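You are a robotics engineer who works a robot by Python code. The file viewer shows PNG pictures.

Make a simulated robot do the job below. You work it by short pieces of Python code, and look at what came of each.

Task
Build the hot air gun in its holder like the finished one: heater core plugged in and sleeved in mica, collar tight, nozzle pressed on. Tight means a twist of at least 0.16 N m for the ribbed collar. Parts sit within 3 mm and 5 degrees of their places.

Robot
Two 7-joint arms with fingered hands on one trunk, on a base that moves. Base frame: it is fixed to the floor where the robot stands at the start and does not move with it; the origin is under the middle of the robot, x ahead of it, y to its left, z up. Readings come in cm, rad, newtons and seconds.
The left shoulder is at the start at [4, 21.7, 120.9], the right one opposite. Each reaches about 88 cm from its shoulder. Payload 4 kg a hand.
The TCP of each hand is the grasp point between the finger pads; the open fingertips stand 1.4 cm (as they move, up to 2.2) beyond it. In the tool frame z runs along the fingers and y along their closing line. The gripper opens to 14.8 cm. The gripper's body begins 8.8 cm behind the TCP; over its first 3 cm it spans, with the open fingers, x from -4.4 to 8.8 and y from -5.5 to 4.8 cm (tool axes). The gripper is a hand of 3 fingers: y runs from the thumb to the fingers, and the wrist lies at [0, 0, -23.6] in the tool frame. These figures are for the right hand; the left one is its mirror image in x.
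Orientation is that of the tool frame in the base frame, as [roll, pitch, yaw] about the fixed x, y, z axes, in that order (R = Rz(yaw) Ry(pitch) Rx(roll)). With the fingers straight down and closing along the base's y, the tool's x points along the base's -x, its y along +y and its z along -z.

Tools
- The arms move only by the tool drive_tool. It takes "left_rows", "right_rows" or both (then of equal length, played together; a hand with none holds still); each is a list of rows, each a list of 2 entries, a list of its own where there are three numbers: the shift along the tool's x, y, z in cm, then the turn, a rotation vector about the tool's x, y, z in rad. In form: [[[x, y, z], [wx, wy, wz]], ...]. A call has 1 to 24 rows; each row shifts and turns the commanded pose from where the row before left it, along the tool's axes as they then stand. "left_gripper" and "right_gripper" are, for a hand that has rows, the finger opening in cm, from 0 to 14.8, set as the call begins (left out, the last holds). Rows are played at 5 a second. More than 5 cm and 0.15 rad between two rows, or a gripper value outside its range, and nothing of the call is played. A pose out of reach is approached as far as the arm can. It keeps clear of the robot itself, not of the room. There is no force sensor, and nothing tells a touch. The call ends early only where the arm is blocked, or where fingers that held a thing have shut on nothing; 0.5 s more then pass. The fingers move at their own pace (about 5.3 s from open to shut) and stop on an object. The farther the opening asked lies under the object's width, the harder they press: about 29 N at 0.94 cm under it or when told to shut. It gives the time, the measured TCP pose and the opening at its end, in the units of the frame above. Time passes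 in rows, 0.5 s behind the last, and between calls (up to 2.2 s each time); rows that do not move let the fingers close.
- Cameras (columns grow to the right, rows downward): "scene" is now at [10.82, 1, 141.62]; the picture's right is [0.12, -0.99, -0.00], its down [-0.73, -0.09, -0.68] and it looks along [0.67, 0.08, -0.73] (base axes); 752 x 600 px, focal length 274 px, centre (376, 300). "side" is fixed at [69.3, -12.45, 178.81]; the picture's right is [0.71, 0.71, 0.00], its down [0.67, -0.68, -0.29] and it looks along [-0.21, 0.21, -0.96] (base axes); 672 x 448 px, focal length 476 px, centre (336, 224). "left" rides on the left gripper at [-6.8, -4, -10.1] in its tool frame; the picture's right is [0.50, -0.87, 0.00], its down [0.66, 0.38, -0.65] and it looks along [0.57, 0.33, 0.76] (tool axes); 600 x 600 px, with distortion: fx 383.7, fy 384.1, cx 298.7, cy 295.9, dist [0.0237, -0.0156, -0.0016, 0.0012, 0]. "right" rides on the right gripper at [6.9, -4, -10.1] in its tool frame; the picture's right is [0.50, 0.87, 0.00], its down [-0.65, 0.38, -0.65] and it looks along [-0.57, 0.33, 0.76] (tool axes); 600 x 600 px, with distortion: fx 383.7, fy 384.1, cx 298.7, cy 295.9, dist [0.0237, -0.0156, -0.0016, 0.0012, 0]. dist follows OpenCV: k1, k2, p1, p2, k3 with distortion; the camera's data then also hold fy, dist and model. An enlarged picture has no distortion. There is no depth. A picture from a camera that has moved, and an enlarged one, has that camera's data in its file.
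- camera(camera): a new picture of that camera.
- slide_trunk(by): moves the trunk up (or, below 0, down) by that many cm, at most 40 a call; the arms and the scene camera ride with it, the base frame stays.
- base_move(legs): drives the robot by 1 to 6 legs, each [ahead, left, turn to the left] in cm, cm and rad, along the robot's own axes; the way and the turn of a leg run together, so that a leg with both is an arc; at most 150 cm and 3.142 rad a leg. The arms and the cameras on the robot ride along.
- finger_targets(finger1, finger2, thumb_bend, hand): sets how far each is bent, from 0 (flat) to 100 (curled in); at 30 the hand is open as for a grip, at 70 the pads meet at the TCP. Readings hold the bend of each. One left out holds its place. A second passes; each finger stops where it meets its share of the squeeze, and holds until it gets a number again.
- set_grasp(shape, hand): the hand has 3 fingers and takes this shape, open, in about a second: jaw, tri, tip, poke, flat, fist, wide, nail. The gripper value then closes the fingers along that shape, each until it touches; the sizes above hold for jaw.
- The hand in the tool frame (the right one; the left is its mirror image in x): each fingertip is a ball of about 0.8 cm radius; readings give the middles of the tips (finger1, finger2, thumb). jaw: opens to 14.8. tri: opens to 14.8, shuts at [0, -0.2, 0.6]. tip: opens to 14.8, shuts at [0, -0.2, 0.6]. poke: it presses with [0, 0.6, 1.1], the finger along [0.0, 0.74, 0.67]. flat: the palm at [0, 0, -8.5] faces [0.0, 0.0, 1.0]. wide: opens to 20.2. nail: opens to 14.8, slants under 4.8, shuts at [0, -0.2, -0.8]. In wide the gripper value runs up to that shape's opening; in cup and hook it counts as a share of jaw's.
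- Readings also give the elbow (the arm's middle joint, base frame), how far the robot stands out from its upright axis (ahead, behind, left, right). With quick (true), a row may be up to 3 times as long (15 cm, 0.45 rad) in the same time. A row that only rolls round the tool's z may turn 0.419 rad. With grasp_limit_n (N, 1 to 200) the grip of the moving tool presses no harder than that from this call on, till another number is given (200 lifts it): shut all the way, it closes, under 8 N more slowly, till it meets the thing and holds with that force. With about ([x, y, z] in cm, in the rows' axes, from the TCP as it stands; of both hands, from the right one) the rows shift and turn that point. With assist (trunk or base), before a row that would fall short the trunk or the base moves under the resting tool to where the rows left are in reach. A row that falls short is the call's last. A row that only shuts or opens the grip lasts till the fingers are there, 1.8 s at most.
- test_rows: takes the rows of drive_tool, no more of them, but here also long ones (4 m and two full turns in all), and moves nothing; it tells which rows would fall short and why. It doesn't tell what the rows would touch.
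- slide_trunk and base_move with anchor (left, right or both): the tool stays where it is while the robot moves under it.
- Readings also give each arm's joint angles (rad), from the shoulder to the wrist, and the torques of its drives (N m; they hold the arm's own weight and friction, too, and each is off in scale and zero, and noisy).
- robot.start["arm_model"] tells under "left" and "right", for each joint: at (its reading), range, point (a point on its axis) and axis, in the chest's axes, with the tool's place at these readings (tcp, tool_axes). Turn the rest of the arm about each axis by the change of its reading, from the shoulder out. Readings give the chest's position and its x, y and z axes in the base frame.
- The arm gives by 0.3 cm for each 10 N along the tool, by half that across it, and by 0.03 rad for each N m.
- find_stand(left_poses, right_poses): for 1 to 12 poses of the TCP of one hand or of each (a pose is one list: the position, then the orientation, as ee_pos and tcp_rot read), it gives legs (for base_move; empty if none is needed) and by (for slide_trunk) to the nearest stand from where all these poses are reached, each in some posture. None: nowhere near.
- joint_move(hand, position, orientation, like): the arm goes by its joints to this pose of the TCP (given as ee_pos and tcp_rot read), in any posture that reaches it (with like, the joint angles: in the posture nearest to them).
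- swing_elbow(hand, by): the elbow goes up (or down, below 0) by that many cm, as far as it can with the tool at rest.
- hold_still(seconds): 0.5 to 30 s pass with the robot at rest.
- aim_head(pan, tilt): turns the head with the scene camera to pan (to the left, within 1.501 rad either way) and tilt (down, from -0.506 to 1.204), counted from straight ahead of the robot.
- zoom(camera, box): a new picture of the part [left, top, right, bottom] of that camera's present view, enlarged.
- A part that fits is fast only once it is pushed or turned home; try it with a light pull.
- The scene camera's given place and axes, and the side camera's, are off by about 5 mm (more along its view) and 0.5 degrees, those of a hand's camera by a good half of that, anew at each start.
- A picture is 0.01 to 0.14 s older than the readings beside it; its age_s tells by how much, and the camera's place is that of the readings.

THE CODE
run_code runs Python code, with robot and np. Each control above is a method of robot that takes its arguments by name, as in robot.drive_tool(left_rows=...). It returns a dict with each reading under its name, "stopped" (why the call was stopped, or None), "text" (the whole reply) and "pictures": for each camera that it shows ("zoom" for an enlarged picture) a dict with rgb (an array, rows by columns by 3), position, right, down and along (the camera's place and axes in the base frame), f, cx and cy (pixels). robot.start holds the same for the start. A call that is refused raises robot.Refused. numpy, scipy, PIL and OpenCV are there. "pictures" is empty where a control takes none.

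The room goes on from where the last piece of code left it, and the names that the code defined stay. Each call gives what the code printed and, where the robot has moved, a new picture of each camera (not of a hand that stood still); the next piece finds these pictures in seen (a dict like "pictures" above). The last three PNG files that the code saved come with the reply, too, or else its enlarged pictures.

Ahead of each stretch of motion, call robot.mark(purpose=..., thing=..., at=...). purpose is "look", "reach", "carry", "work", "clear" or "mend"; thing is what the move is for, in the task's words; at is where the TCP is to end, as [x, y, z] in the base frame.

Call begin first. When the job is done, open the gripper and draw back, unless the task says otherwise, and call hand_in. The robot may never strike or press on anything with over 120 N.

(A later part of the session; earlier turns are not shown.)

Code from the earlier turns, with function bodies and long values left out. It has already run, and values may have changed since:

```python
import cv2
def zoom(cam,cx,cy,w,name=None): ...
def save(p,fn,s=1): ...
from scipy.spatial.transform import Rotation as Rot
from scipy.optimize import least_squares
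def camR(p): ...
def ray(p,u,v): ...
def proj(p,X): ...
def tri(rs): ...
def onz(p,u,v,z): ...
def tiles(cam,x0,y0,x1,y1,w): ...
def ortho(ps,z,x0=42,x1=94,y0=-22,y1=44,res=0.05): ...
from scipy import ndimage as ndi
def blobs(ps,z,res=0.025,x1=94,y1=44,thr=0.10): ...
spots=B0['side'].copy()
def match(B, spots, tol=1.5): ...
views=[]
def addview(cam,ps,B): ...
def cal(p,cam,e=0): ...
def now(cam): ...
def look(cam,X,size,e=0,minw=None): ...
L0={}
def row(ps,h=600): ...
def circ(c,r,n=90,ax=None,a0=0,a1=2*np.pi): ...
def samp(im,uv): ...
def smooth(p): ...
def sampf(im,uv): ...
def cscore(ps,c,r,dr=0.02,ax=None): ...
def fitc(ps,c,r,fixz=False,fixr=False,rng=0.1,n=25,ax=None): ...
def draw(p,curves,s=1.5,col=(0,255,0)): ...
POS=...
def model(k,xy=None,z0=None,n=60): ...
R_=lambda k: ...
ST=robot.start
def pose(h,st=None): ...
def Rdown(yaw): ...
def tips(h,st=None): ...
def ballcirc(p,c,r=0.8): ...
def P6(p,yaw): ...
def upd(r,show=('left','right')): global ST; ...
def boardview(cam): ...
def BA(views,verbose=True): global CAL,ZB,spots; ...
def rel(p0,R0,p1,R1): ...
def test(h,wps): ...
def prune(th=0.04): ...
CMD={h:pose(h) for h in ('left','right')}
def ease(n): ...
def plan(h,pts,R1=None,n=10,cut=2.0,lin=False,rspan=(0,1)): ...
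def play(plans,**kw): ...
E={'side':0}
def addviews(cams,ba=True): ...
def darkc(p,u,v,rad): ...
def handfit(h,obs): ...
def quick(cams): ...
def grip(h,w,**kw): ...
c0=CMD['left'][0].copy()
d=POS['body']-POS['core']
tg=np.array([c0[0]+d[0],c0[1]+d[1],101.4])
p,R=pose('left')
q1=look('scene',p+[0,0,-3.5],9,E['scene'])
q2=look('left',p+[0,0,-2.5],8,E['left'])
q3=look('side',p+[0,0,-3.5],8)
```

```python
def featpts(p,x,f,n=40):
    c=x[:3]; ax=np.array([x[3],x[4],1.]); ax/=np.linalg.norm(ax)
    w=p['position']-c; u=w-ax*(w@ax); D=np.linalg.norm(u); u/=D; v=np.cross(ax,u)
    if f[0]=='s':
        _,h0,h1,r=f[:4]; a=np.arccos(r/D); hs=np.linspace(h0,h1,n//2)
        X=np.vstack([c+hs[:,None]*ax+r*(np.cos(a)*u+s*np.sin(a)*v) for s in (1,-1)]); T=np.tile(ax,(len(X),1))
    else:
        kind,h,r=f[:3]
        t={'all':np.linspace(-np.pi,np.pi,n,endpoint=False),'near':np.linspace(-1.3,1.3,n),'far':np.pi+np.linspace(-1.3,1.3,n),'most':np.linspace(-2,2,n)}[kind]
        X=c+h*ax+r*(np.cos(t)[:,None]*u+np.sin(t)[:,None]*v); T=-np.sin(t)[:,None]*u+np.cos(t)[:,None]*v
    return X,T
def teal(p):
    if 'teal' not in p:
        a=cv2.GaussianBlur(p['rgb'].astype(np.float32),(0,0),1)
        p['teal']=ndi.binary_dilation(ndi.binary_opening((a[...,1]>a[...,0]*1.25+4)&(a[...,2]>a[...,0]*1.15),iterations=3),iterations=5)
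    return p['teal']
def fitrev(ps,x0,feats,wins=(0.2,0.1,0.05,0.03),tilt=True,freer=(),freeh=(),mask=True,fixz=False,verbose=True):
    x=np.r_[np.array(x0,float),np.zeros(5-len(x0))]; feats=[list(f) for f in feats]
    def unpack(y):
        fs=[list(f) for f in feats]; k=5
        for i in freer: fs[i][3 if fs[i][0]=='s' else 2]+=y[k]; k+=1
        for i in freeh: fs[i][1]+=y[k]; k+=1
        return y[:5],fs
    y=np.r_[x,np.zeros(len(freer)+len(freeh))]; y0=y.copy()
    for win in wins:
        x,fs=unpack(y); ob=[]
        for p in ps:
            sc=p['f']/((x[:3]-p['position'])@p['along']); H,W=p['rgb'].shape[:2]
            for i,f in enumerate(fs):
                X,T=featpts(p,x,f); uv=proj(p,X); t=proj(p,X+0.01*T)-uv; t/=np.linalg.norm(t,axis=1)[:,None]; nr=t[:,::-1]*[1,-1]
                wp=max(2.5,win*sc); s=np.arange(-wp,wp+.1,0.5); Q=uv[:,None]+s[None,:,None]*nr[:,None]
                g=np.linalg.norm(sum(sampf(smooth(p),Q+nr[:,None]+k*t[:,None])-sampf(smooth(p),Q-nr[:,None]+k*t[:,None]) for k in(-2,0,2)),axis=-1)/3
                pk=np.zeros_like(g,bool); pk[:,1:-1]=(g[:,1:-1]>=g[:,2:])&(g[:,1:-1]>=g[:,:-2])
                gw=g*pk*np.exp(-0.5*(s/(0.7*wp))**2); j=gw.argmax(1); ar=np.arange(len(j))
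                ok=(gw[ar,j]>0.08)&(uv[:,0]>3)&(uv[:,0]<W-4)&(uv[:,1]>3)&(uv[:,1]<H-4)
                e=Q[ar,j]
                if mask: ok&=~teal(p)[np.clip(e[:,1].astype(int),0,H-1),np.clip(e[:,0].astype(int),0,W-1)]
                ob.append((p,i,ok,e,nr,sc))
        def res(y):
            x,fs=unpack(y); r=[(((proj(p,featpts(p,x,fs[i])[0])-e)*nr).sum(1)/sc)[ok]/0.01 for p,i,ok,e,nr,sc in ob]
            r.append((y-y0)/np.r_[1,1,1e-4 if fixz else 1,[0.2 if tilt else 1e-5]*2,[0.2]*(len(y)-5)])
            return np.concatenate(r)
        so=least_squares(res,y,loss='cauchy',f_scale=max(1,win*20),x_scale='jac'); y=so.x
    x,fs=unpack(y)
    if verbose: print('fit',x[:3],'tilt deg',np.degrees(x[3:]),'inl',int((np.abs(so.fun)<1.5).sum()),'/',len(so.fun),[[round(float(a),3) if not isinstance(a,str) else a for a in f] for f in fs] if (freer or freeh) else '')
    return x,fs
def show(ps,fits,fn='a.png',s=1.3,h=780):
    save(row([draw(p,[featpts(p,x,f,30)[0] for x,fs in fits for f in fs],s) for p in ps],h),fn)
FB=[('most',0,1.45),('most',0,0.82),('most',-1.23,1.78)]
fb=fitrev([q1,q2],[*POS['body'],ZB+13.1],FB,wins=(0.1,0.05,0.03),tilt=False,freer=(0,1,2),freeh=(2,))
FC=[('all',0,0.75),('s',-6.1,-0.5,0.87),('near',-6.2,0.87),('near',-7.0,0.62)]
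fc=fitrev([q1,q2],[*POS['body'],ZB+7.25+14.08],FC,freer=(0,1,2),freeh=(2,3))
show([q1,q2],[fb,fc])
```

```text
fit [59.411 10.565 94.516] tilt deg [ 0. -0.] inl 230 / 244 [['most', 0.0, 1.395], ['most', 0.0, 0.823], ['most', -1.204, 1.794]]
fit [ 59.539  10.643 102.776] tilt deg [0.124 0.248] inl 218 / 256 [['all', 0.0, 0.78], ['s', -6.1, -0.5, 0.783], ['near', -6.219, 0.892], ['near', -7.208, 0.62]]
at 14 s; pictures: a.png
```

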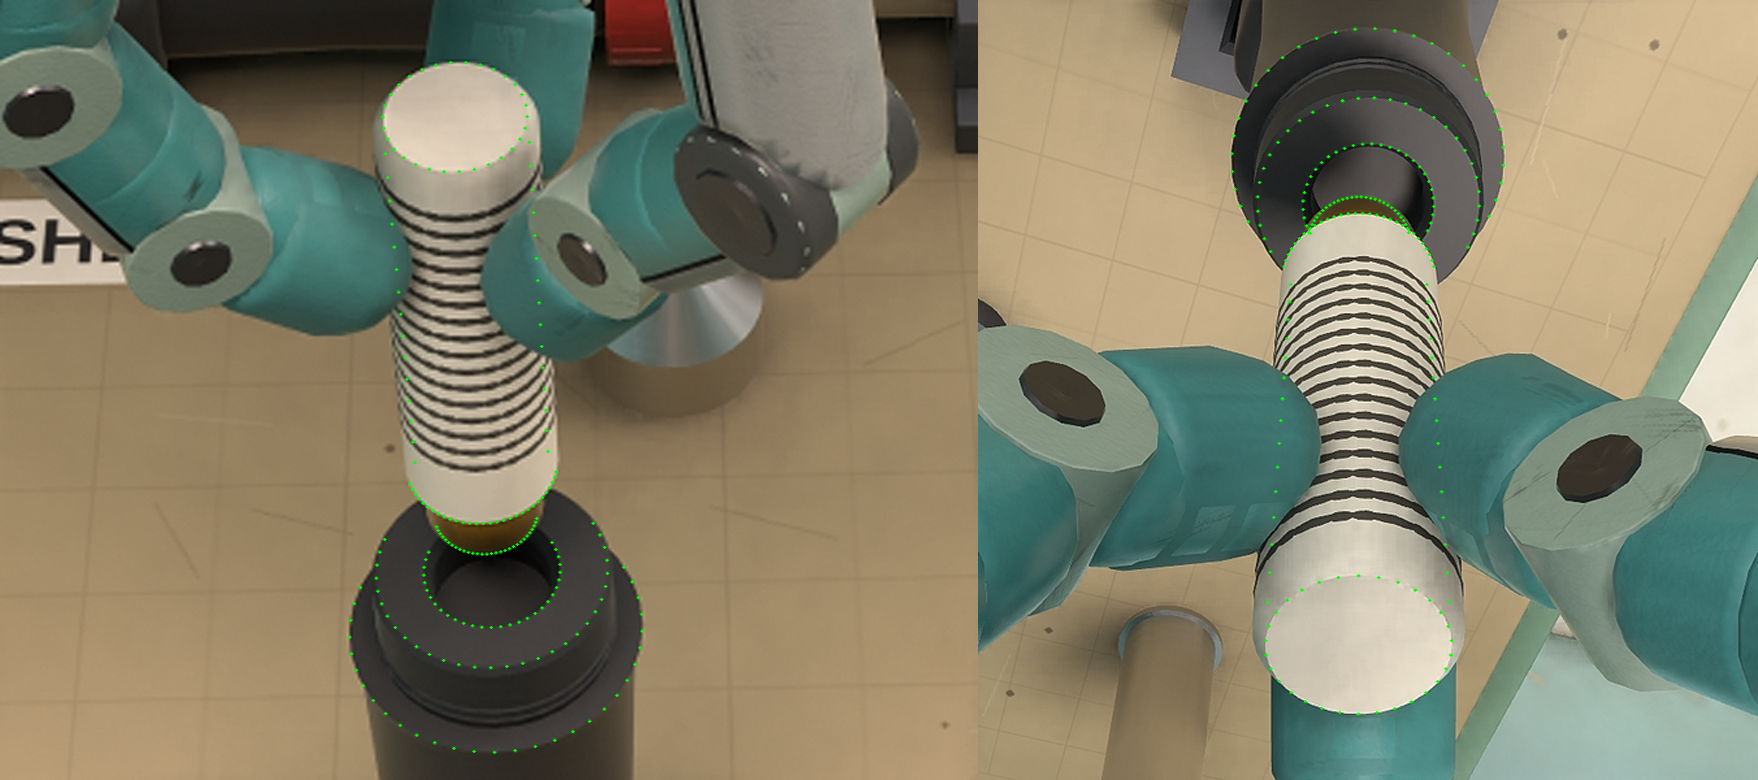

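```python
FB=[('most',0,1.4),('most',0,0.823),('most',-1.2,1.795)]
fitrev([q1,q2],fb[0],FB+[('far',-0.7,0.72)],wins=(0.1,0.05,0.03),tilt=False,freeh=(3,))
fitrev(L0['body'],[59.52,10.47,94.62],FB+[('far',-0.7,0.72),('all',-0.12,0.72)],wins=(0.1,0.05,0.03),tilt=False,freeh=(3,4),freer=(3,4))
FC=[('all',0,0.78),('s',-6.1,-5.5,0.895),('s',-0.7,-0.3,0.895),('near',-6.22,0.895)]
def nudge(h,d,n=3,R1=None,lin=False,**kw):
    return play({h:plan(h,[CMD[h][0]+np.array(d,float)],R1,n=n,lin=lin)},**kw)
r=nudge('left',[-0.11,-0.05,-0.95],3)
def views2(h,c,s1=9,s2=8,dz=1.0):
    quick(['scene',h]); c=np.array(c,float)
    return look('scene',c,s1,E['scene']),look(h,c+[0,0,dz],s2,E[h])
q1,q2=views2('left',[*POS['body'],97.5])
fb=fitrev([q1,q2],fb[0],FB,wins=(0.1,0.05,0.03),tilt=False)
fc=fitrev([q1,q2],fc[0]+[-.11,-.05,-.95,0,0],FC)
def at(x,h): return x[:3]+h*np.array([x[3],x[4],1])
print('offset',at(fc[0],-7.1)-fb[0][:3])
show([q1,q2],[fb,fc])
```

```text
fit [59.41  10.565 94.52 ] tilt deg [0. 0.] inl 265 / 295 [['most', 0.0, 1.4], ['most', 0.0, 0.823], ['most', -1.2, 1.795], ['far', -0.755, 0.72]]
fit [59.521 10.474 94.63 ] tilt deg [0. 0.] inl 397 / 549 [['most', 0.0, 1.4], ['most', 0.0, 0.823], ['most', -1.2, 1.795], ['far', -0.757, 0.719], ['all', -0.153, 0.715]]
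t 15.1 stopped None
left [59.43, 10.52, 100.58] [-3.14, -0.003, 2.544] w 1.46 bend [68.0, 67.0, 66.0] 
  tips [[-1.25, 0.65, 0.43], [1.36, 0.67, 0.51], [-0.03, -1.23, 0.48]] 
  q [1.7, 0.457, -1.618, 1.977, -2.051, 1.857, -1.244] tau [16.35, -0.24, 6.13, -0.96, -0.07, -0.02, -0.16]
  err left [-0.124 -0.095  0.13 ] [0.    0.003 0.002] chest [17.31, 2.91, 120.9]
scene 28 [-0.052  0.072 -0.038] [ 0.642  0.355 -0.053] max 1.7
left 15 [ 0.117  0.055 -0.102] [-0.901 -1.369 -1.855] max 1.5
fit [59.41  10.567 94.511] tilt deg [-0.  0.] inl 210 / 232 
fit [ 59.376  10.58  101.845] tilt deg [0.062 0.224] inl 249 / 277 
offset [-0.042 -0.014  0.234]
at 15 s; pictures: scene, left, side, a.png
```

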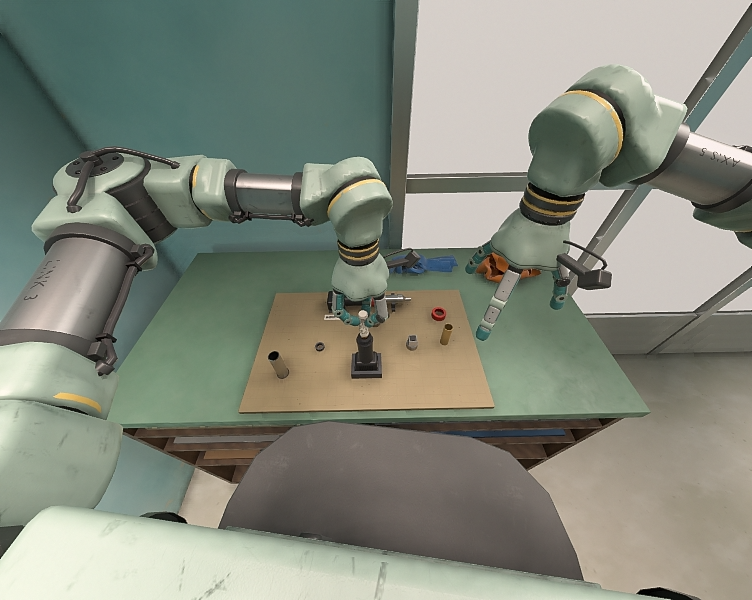

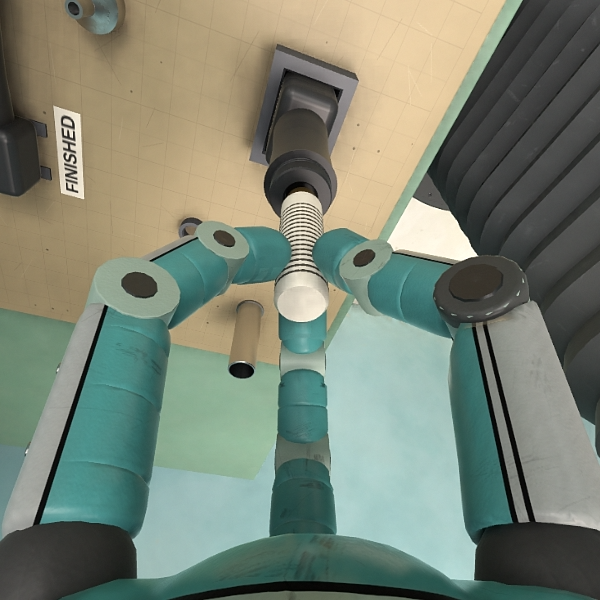

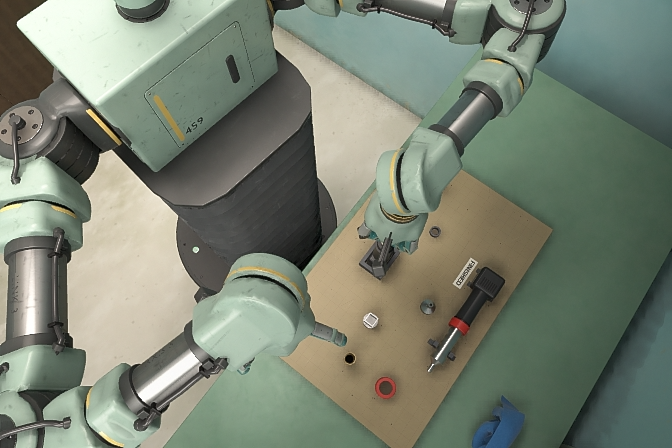

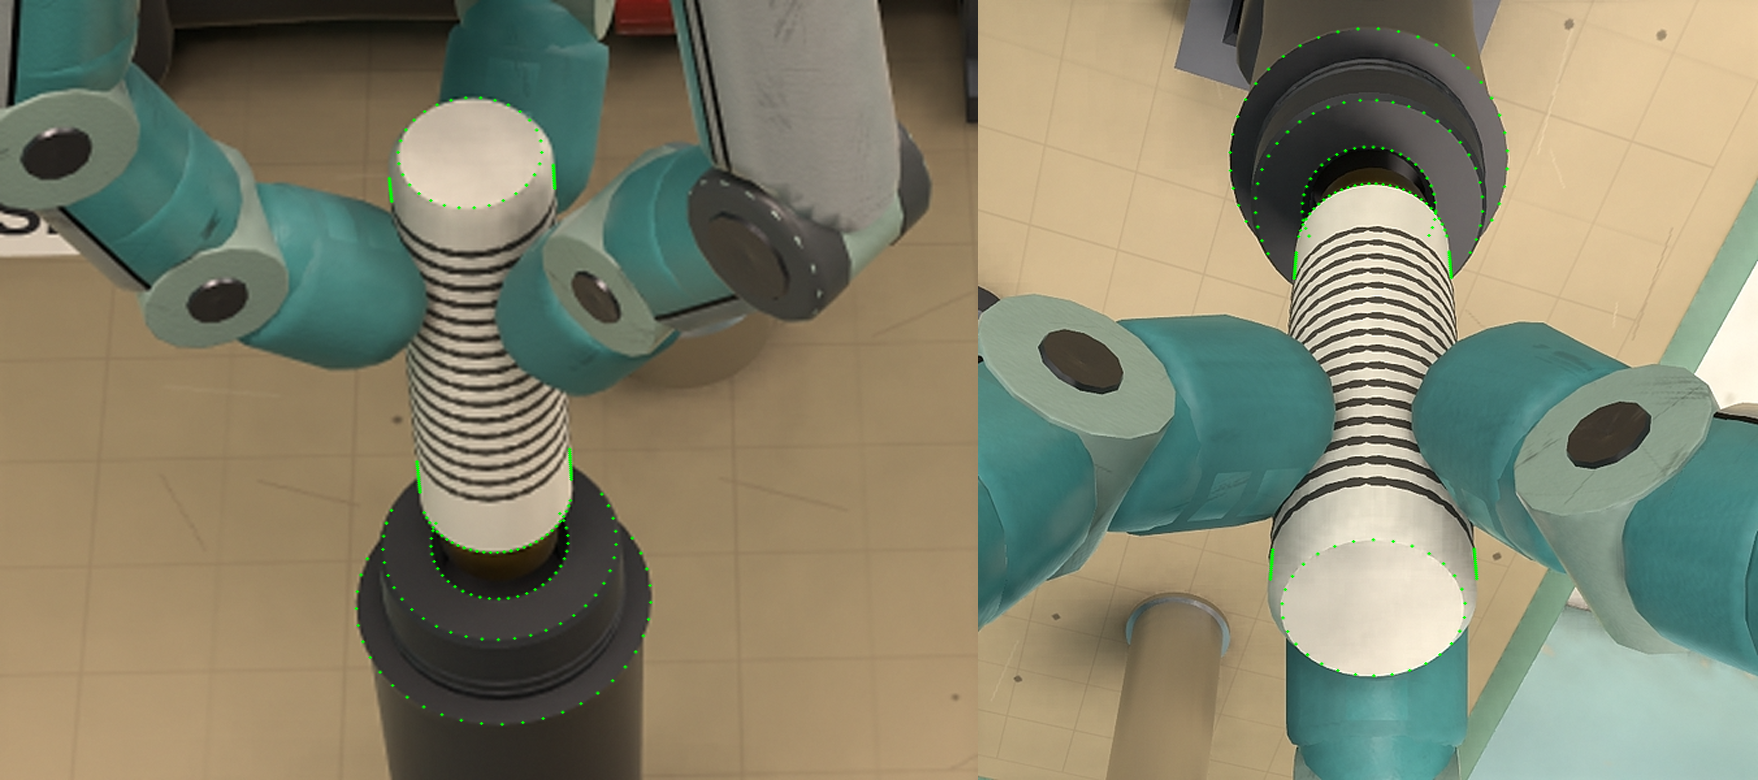

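```python
robot.mark(purpose='work',thing='heater core',at=list(map(float,CMD['left'][0]+[0,0,-1.35])))
r=nudge('left',[0.035,0.01,-1.35],6)
q1,q2=views2('left',[*POS['body'],97.3])
fb=fitrev([q1,q2],fb[0],[FB[0],FB[2]],wins=(0.1,0.05,0.03),tilt=False)
fc=fitrev([q1,q2],fc[0]+[0,0,ST['left_ee_pos'][2]-100.58,0,0],FC)
print('shoulder gap',at(fc[0],-6.22)-fb[0][:3])
show([q1,q2],[fb,fc])
```

```text
t 16.7 stopped None
left [59.59, 10.37, 99.56] [-3.14, 0.0, 2.542] w 1.42 bend [68.0, 67.0, 66.0] 
  tips [[-1.25, 0.65, 0.43], [1.36, 0.67, 0.51], [-0.03, -1.23, 0.48]] 
  q [1.679, 0.457, -1.63, 1.979, -2.07, 1.84, -1.234] tau [15.22, 0.12, 5.2, -0.7, -0.17, 0.07, -0.21]
  err left [ 0.001 -0.255  0.46 ] [-0.001  0.001  0.   ] chest [17.1, 2.92, 120.94]
scene 29 [-0.025 -0.009 -0.026] [-0.356  0.04  -0.008] max 2.1
left 15 [-0.113 -0.036  0.067] [ 0.765  0.333 -1.766] max 1.4
fit [59.418 10.561 94.545] tilt deg [-0.  0.] inl 145 / 160 
fit [ 59.422  10.57  100.743] tilt deg [0.003 0.061] inl 242 / 278 
shoulder gap [ 0.003  0.002 -0.022]
at 17 s; pictures: scene, left, side, a.png
```

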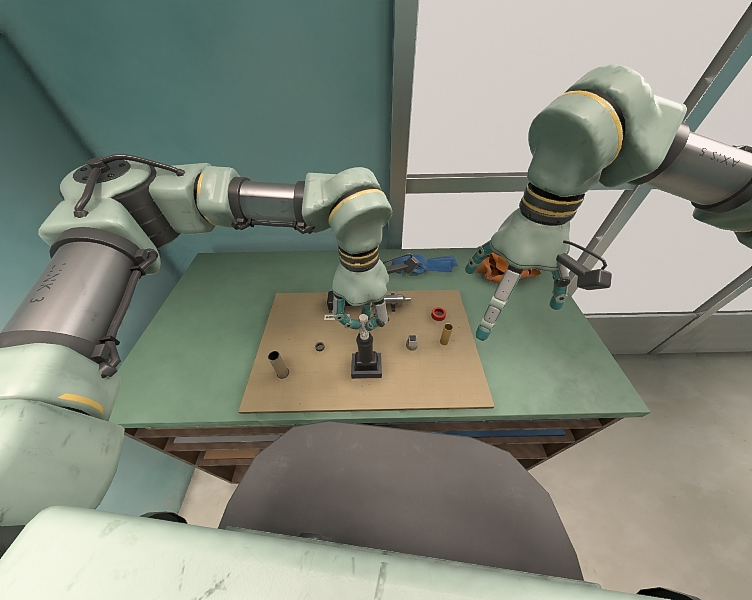

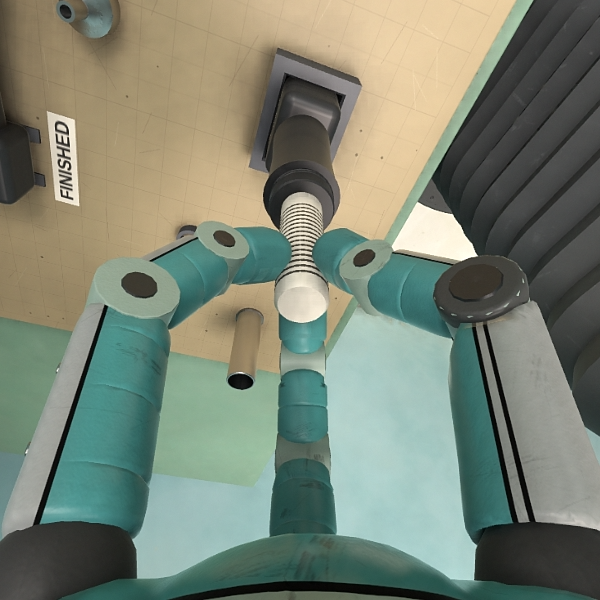

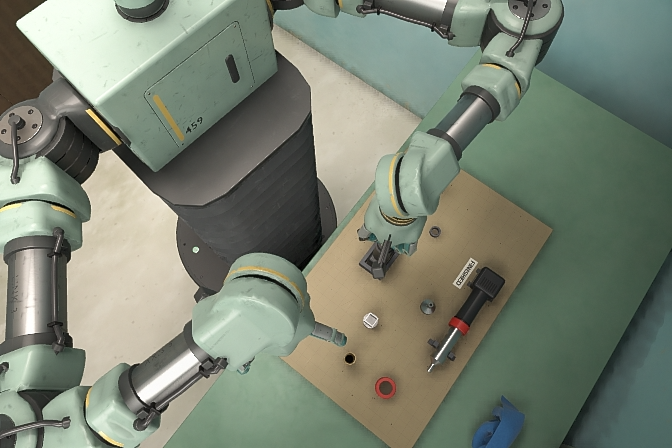

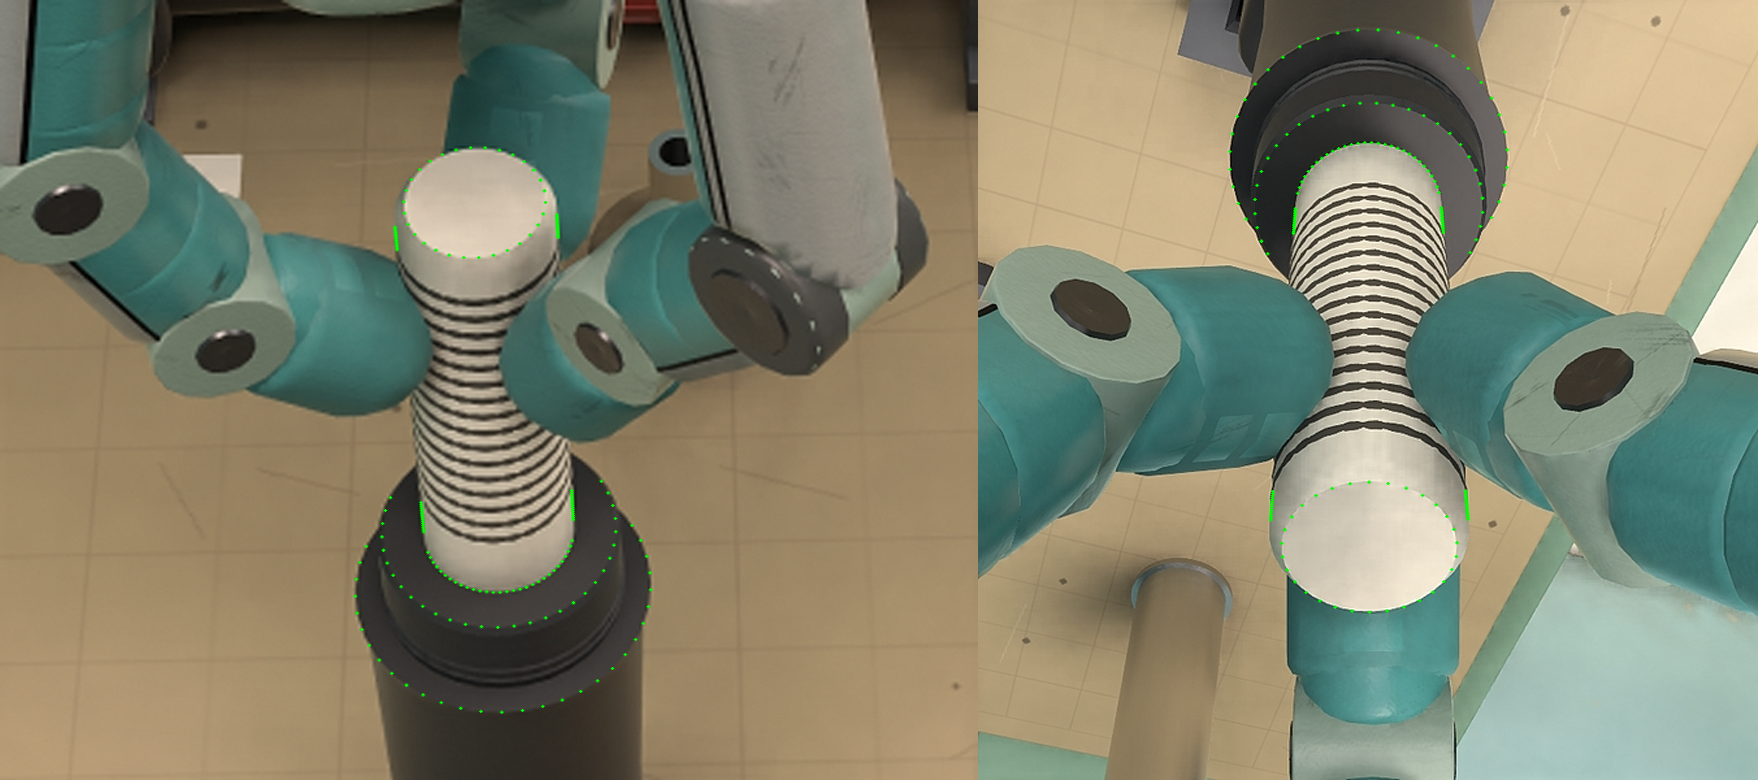

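```python
def meas_core():
    global q1,q2,fb,fc
    q1,q2=views2('left',[*POS['body'],97.3])
    fb=fitrev([q1,q2],fb[0],[FB[0],FB[2]],wins=(0.15,0.1,0.05,0.03),tilt=False)
    fc=fitrev([q1,q2],fc[0],FC)
    print('shoulder gap',at(fc[0],-6.22)-fb[0][:3],'cam z',q2['position'])
print(q2['position'])
r=nudge('left',[0,0,-0.45],3); meas_core()
r=nudge('left',[0,0,0.87],4); meas_core()
show([q1,q2],[fb,fc])
```

```text
[ 63.056   3.172 109.864]
t 17.7 stopped None
left [59.6, 10.36, 99.51] [-3.14, 0.001, 2.542] w 1.45 bend [68.0, 67.0, 66.0] 
  tips [[-1.13, 0.71, 0.5], [1.36, 0.67, 0.51], [-0.03, -1.23, 0.48]] 
  q [1.677, 0.457, -1.63, 1.977, -2.073, 1.838, -1.234] tau [12.0, -0.06, 2.69, -0.5, -0.45, -0.18, -0.1]
  err left [ 0.011 -0.265  0.86 ] [-0.002  0.     0.   ] chest [17.02, 2.97, 120.88]
scene 29 [-0.027  0.057 -0.022] [0.559 0.095 0.076] max 1.6
left 15 [-0.029 -0.065  0.088] [-1.29  -0.316 -0.935] max 1.1
fit [59.421 10.568 94.524] tilt deg [-0.  0.] inl 143 / 160 
fit [ 59.418  10.573 100.723] tilt deg [-0.052  0.027] inl 245 / 279 
shoulder gap [ 0.003  0.002 -0.021] cam z [ 63.044   3.178 109.83 ]
t 18.8 stopped None
left [59.62, 10.62, 99.52] [-3.14, 0.0, 2.542] w 1.44 bend [68.0, 67.0, 66.0] 
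  tips [[-1.13, 0.71, 0.5], [1.36, 0.67, 0.51], [-0.03, -1.23, 0.48]] 
  q [1.682, 0.459, -1.63, 1.981, -2.068, 1.84, -1.236] tau [17.24, 0.05, 7.46, -0.83, -0.02, 0.18, -0.16]
  err left [ 0.031 -0.005 -0.   ] [-0.001  0.001  0.   ] chest [17.17, 3.07, 120.84]
scene 29 [-0.019  0.074 -0.039] [0.644 0.085 0.075] max 1.5
left 15 [-0.015 -0.009  0.01 ] [-0.131 -1.389 -1.902] max 1.3
fit [59.457 10.595 94.521] tilt deg [-0.  0.] inl 114 / 157 
fit [ 59.475  10.635 100.723] tilt deg [0.108 0.345] inl 210 / 276 
shoulder gap [ 0.007  0.002 -0.019] cam z [ 63.115   3.225 109.895]
at 19 s; pictures: scene, side, a.png
```

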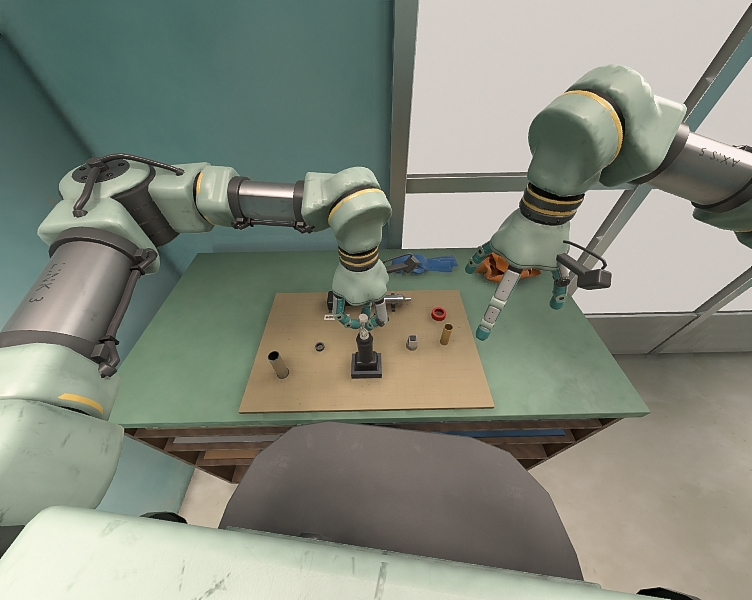

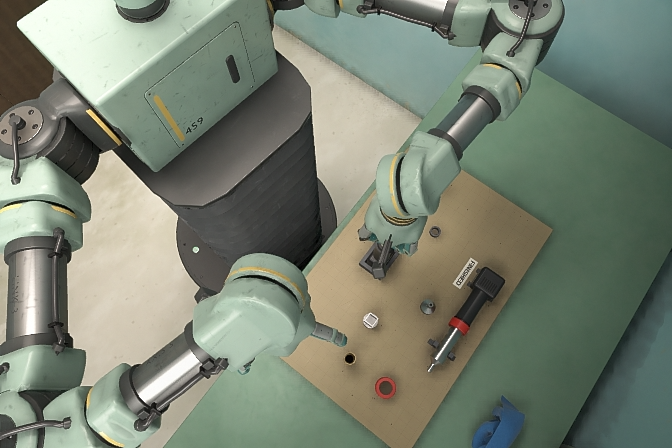

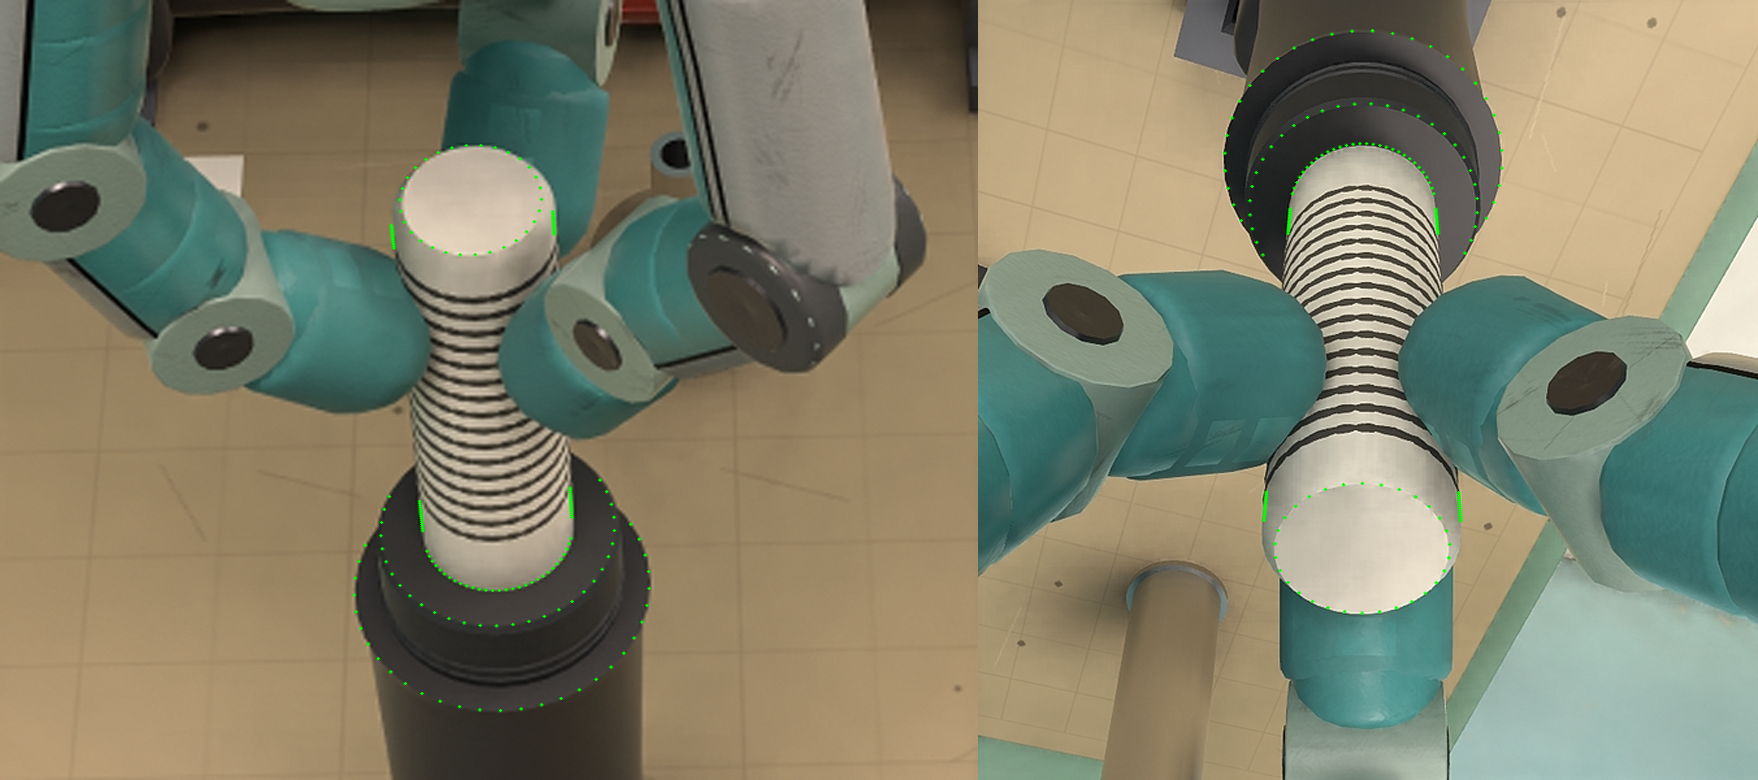

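```python
r=nudge('left',[-0.03,-0.03,0.16],2); meas_core()
show([q1,q2],[fb,fc])
```

```text
t 19.7 stopped None
left [59.52, 10.38, 99.75] [-3.14, 0.0, 2.542] w 1.44 bend [68.0, 67.0, 66.0] 
  tips [[-1.13, 0.71, 0.5], [1.36, 0.67, 0.51], [-0.03, -1.23, 0.48]] 
  q [1.686, 0.457, -1.628, 1.983, -2.065, 1.841, -1.232] tau [17.45, -0.78, 6.15, -1.03, -0.09, 0.1, -0.25]
  err left [-0.039 -0.215  0.07 ] [-0.001  0.001  0.   ] chest [17.17, 3.07, 120.85]
scene 29 [-0.033  0.058 -0.028] [0.49  0.168 0.052] max 2.0
left 15 [-0.021  0.002  0.118] [ 1.463 -1.328 -1.744] max 1.5
fit [59.401 10.578 94.723] tilt deg [-0.  0.] inl 139 / 160 
fit [ 59.379  10.602 100.935] tilt deg [-0.21   0.217] inl 256 / 277 
shoulder gap [ 0.     0.    -0.008] cam z [ 63.026   3.188 110.12 ]
at 20 s; pictures: scene, side, a.png
```

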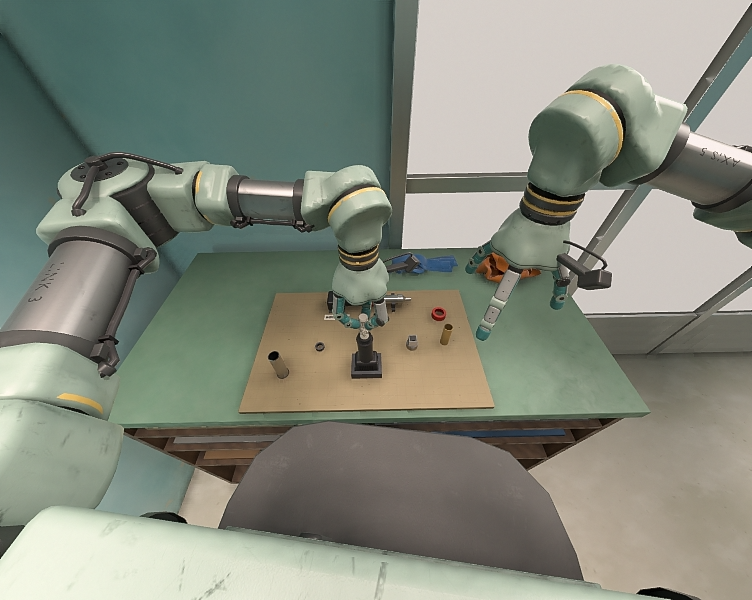

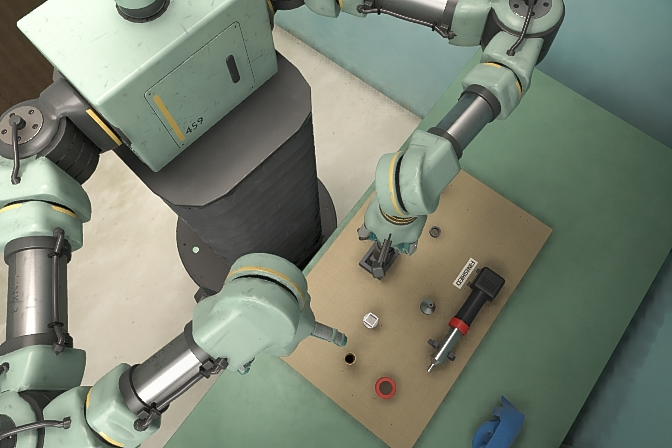

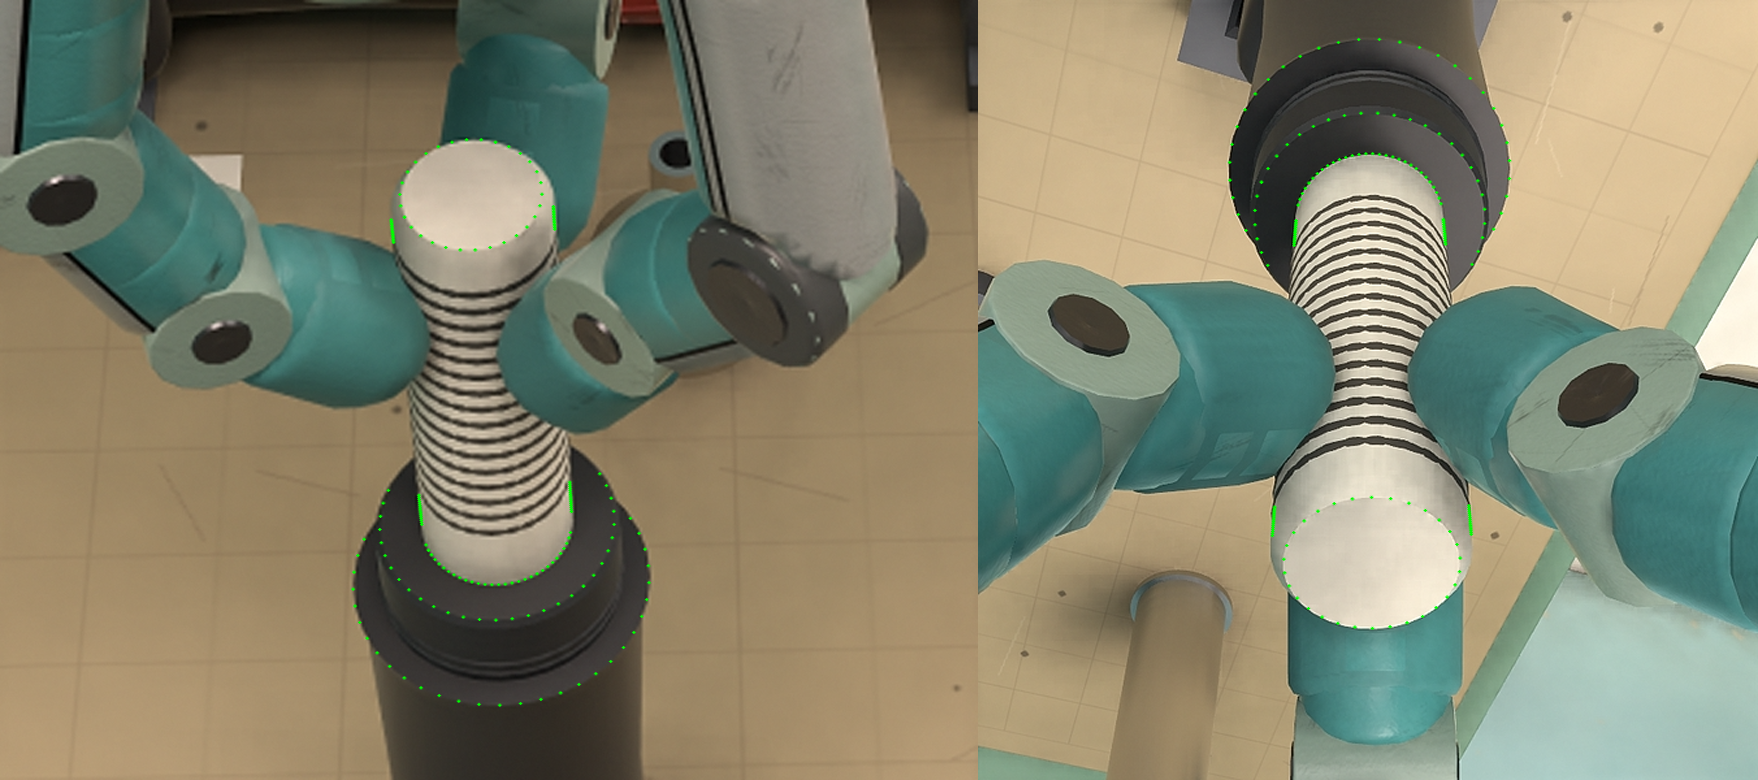

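```python
r=nudge('left',[0.02,-0.02,-0.3],2)
tl=[POS['tube'][0]+0.2,POS['tube'][1]+0.08,93.0]; tr=[*POS['mica'],91.5]
robot.mark(purpose='clear',thing='heater core',at=list(map(float,CMD['left'][0])))
r=grip('left',3.0)
robot.mark(purpose='reach',thing='mica sleeve',at=list(map(float,tr)))
c0=CMD['left'][0]
r=play({'left':plan('left',[[c0[0],c0[1],104.5],[c0[0]-1.5,c0[1]+8,104.5],[tl[0],tl[1],98],tl],Rdown(-0.55),n=18,cut=2.5),
        'right':plan('right',[[tr[0]-0.5,tr[1]-0.3,98],tr],Rdown(1.5),n=18,cut=4)},left_gripper=4.2,right_gripper=4.0)
addviews(['scene','left','right'])
p,R=pose('right')
q1=look('scene',p+[0,0,-2],12,E['scene']); q2=look('right',p+[0,0,-2.5],9,E['right'])
save(row([draw(q,[ballcirc(q,t) for t in tips('right')]+model('mica',n=30),1.3) for q in (q1,q2)],780),'a.png')
```

```text
t 20.5 stopped None
left [59.5, 10.46, 99.48] [-3.14, 0.0, 2.542] w 1.45 bend [68.0, 67.0, 66.0] 
  tips [[-1.2, 0.77, 0.61], [1.36, 0.67, 0.51], [-0.03, -1.23, 0.48]] 
  q [1.681, 0.457, -1.632, 1.981, -2.068, 1.838, -1.232] tau [16.48, 0.78, 6.73, -0.67, -0.23, 0.06, -0.2]
  err left [-0.079 -0.115  0.1  ] [-0.001  0.001  0.   ] chest [17.17, 3.07, 120.85]
t 21.6 stopped None
left [59.48, 10.47, 99.5] [-3.14, 0.0, 2.542] w 3.14 bend [62.0, 62.0, 61.0] 
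  tips [[-1.91, 1.07, 0.66], [1.99, 1.06, 0.56], [-0.03, -2.27, 0.54]] 
  q [1.681, 0.459, -1.632, 1.981, -2.068, 1.838, -1.232] tau [16.87, -0.01, 6.98, -0.88, -0.06, 0.04, -0.14]
  err left [-0.099 -0.105  0.12 ] [-0.001  0.001  0.   ] chest [17.15, 3.07, 120.85]
t 26.6 stopped None
left [55.97, 30.23, 93.06] [-3.139, 0.003, 2.59] w 4.34 bend [59.0, 59.0, 58.0] 
  tips [[-2.45, 1.36, 0.63], [2.48, 1.41, 0.49], [0.0, -2.85, 0.55]] 
  q [1.613, 1.03, -1.77, 2.199, -2.173, 1.707, -1.47] tau [12.79, -0.27, 5.81, -0.26, -0.11, 0.15, -0.1]
right [68.92, -8.4, 91.63] [-3.137, -0.006, -1.641] w 3.95 bend [59.0, 59.0, 59.0] 
  tips [[2.43, 1.39, 0.61], [-2.41, 1.43, 0.61], [0.01, -2.81, 0.65]] 
  q [1.527, 0.466, -1.679, 1.62, -2.161, 1.738, 0.698] tau [18.87, -0.33, 5.67, -2.23, -0.05, 0.12, -0.13]
  err left [ 0.003 -0.062  0.06 ] [-0.004 -0.001 -0.002] chest [17.1, 3.15, 120.84]
  err right [-0.098 -0.132  0.13 ] [-0.006 -0.004  0.001] chest [17.1, 3.15, 120.84]
zb 81.30605773123354 0.17905748636717295 spot sd [0.064 0.064] rms 0.565213419697027 5.865141072279796 shift [ 0. -0.  0.]
scene [0.099 0.467 0.305] [-0.164 -0.437  0.36 ]
side [-0.047 -0.477  0.181] [ 0.257  0.133 -0.056]
right [-0.066 -0.031 -0.316] [-0.077  0.201  0.183]
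left [-0.097 -0.091 -0.322] [ 0.064 -0.183 -0.247]
left 15 [-0.025  0.     0.098] [ 1.379 -0.362 -0.315]
scene 24 [-0.025 -0.03  -0.006] [-0.393  0.17  -0.332]
left 7 [-0.    -0.07  -0.024] [ 0.465 -0.418 -0.89 ]
right 19 [-0.029  0.055  0.02 ] [0.008 0.155 0.014]
{'body': array([59.501, 10.493]), 'core': array([63.819, 23.146]), 'mica': array([69.12 , -8.385]), 'tube': array([55.833, 30.192]), 'collar': array([77.776, -7.214]), 'nozzle': array([73.296, 10.137])}
at 27 s; pictures: scene, right, left, side, a.png
```

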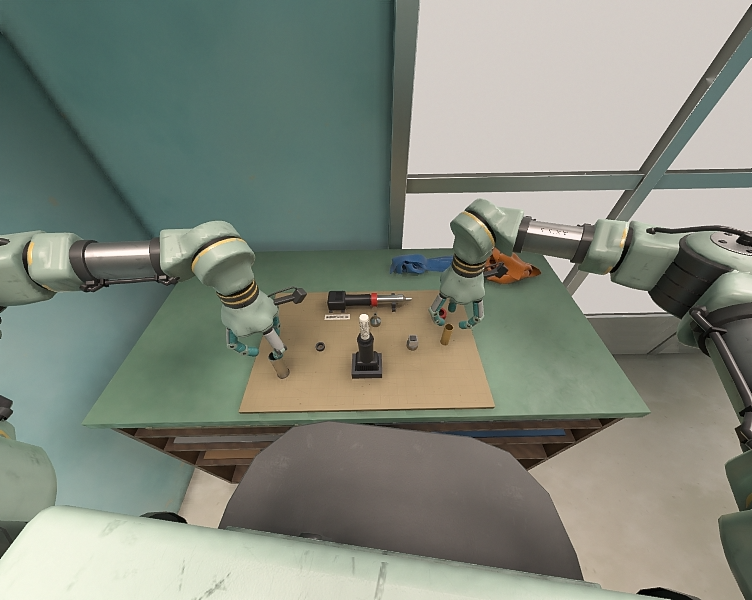

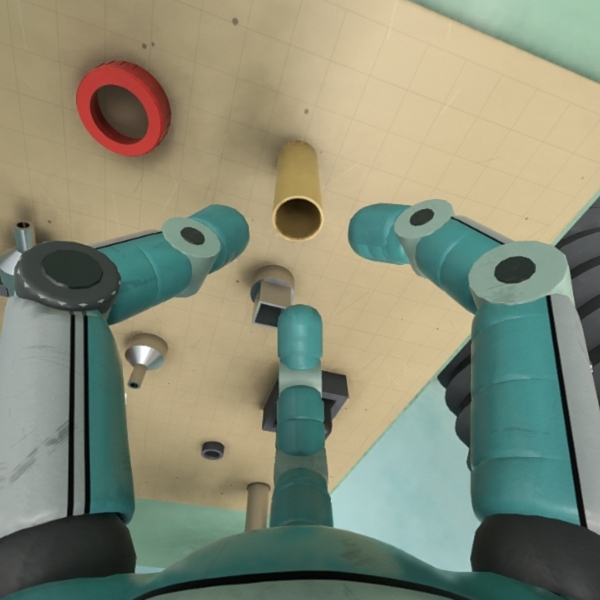

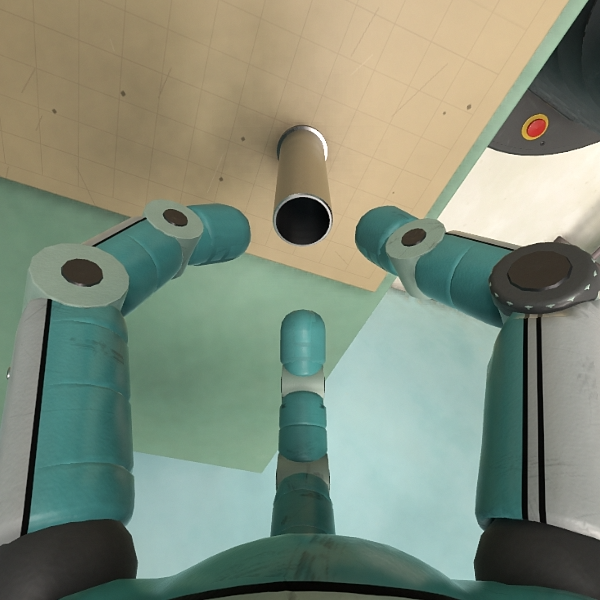

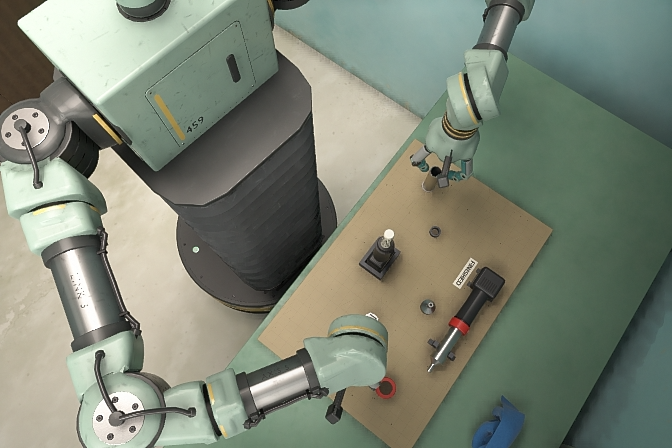

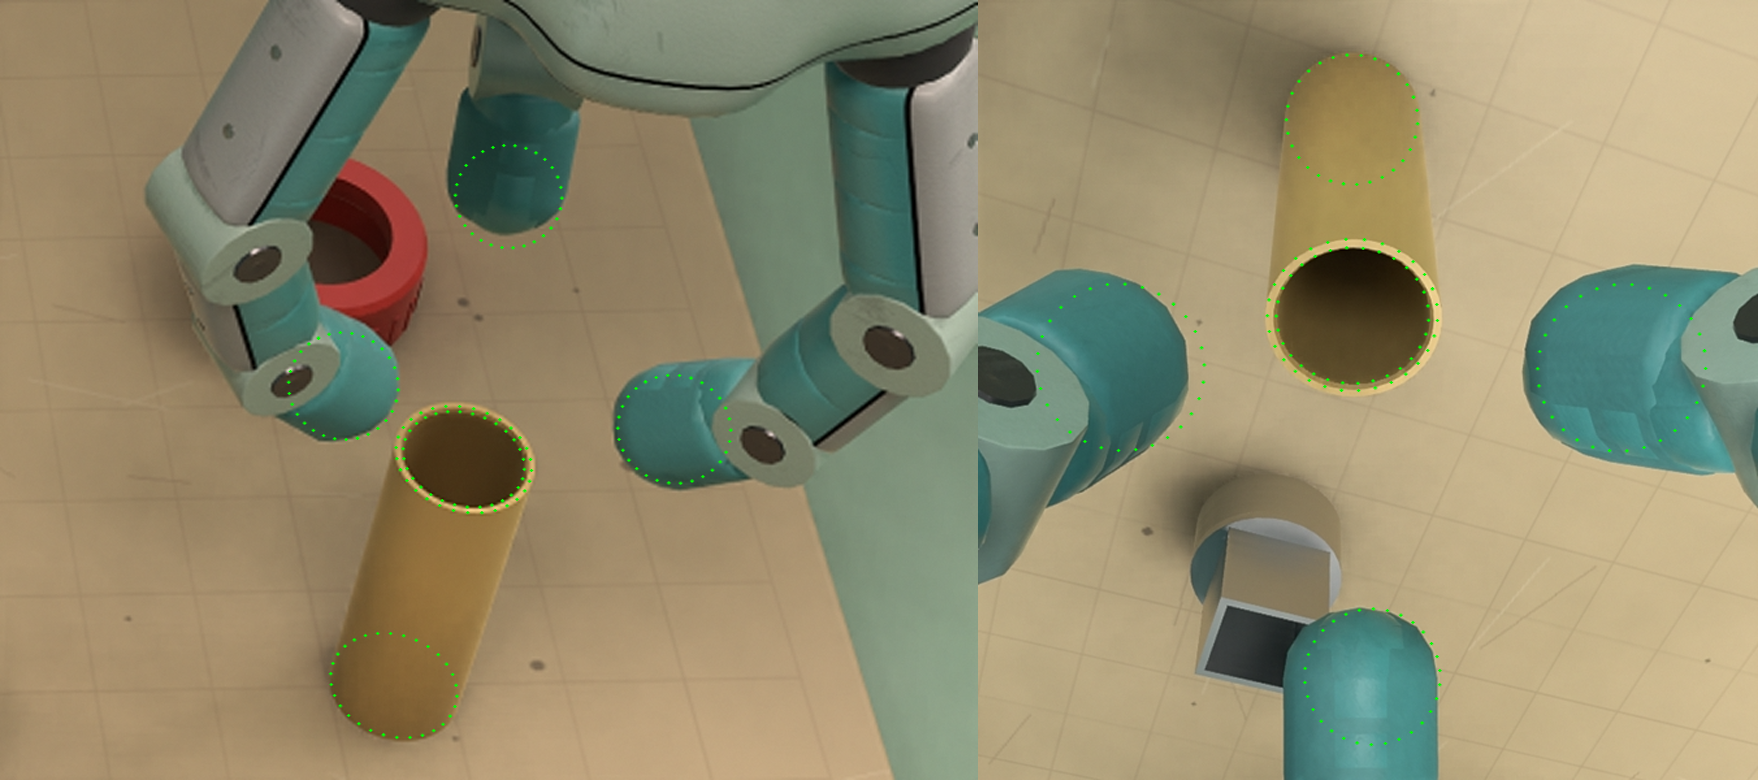

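```python
FM=[('all',0,1.07),('near',0,0.97),('s',-6.2,-0.3,1.07),('near',-6.35,1.07)]
fm=fitrev([q1,q2],[*POS['mica'],ZB+6.35],FM,wins=(0.05,0.03,0.02),freer=(0,1,2),freeh=(3,))
qa=look('scene',[*POS['body'],97.3],9,E['scene']); qb=look('side',[*POS['body'],97.3],7)
fb=fitrev([qa,qb],[*POS['body'],ZB+13.17],[FB[0],FB[2]],wins=(0.1,0.05,0.03),tilt=False)
fc=fitrev([qa,qb],[*POS['body'],ZB+19.38],FC)
show([qa,qb],[fb,fc],'b.png')
def lev(h,w): return Rot.from_rotvec(w).as_matrix()@CMD[h][1]
tg=CMD['right'][0]+[0.06,0.03,0]; tg[2]=86.85
robot.mark(purpose='reach',thing='mica sleeve',at=list(map(float,tg)))
r=play({'right':plan('right',[tg],lev('right',[0.005,0.003,0]),n=5)},right_gripper=2.9)
q1,q2=views2('right',[*POS['mica'],85.5],9,7,0)
save(row([q1,q2],780),'a.png')
```

```text
fit [69.104 -8.386 87.695] tilt deg [-0.022  0.052] inl 295 / 329 [['all', 0.0, 1.086], ['near', 0.0, 0.973], ['s', -6.2, -0.3, 1.06], ['near', -6.44, 1.07]]
fit [59.549 10.48  94.487] tilt deg [ 0. -0.] inl 141 / 158 
fit [ 59.54   10.487 100.702] tilt deg [-0.12   0.059] inl 281 / 319 
t 28.0 stopped None
right [68.95, -8.41, 86.93] [3.137, 0.001, -1.644] w 2.8 bend [62.0, 62.0, 62.0] 
  tips [[1.87, 1.15, 0.63], [-1.86, 1.12, 0.55], [0.01, -2.19, 0.54]] 
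  q [1.44, 0.452, -1.693, 1.569, -2.19, 1.665, 0.703] tau [18.22, -0.64, 5.11, -2.29, -0.19, -0.05, -0.08]
  err right [-0.128 -0.172  0.08 ] [-0.004  0.002 -0.002] chest [17.1, 3.16, 120.84]
scene 24 [0.029 0.012 0.007] [ 0.047 -0.388  0.417] max 1.8
right 16 [ 0.074 -0.046 -0.044] [-0.223  0.732 -1.771] max 1.2
at 28 s; pictures: scene, right, side, a.png
```

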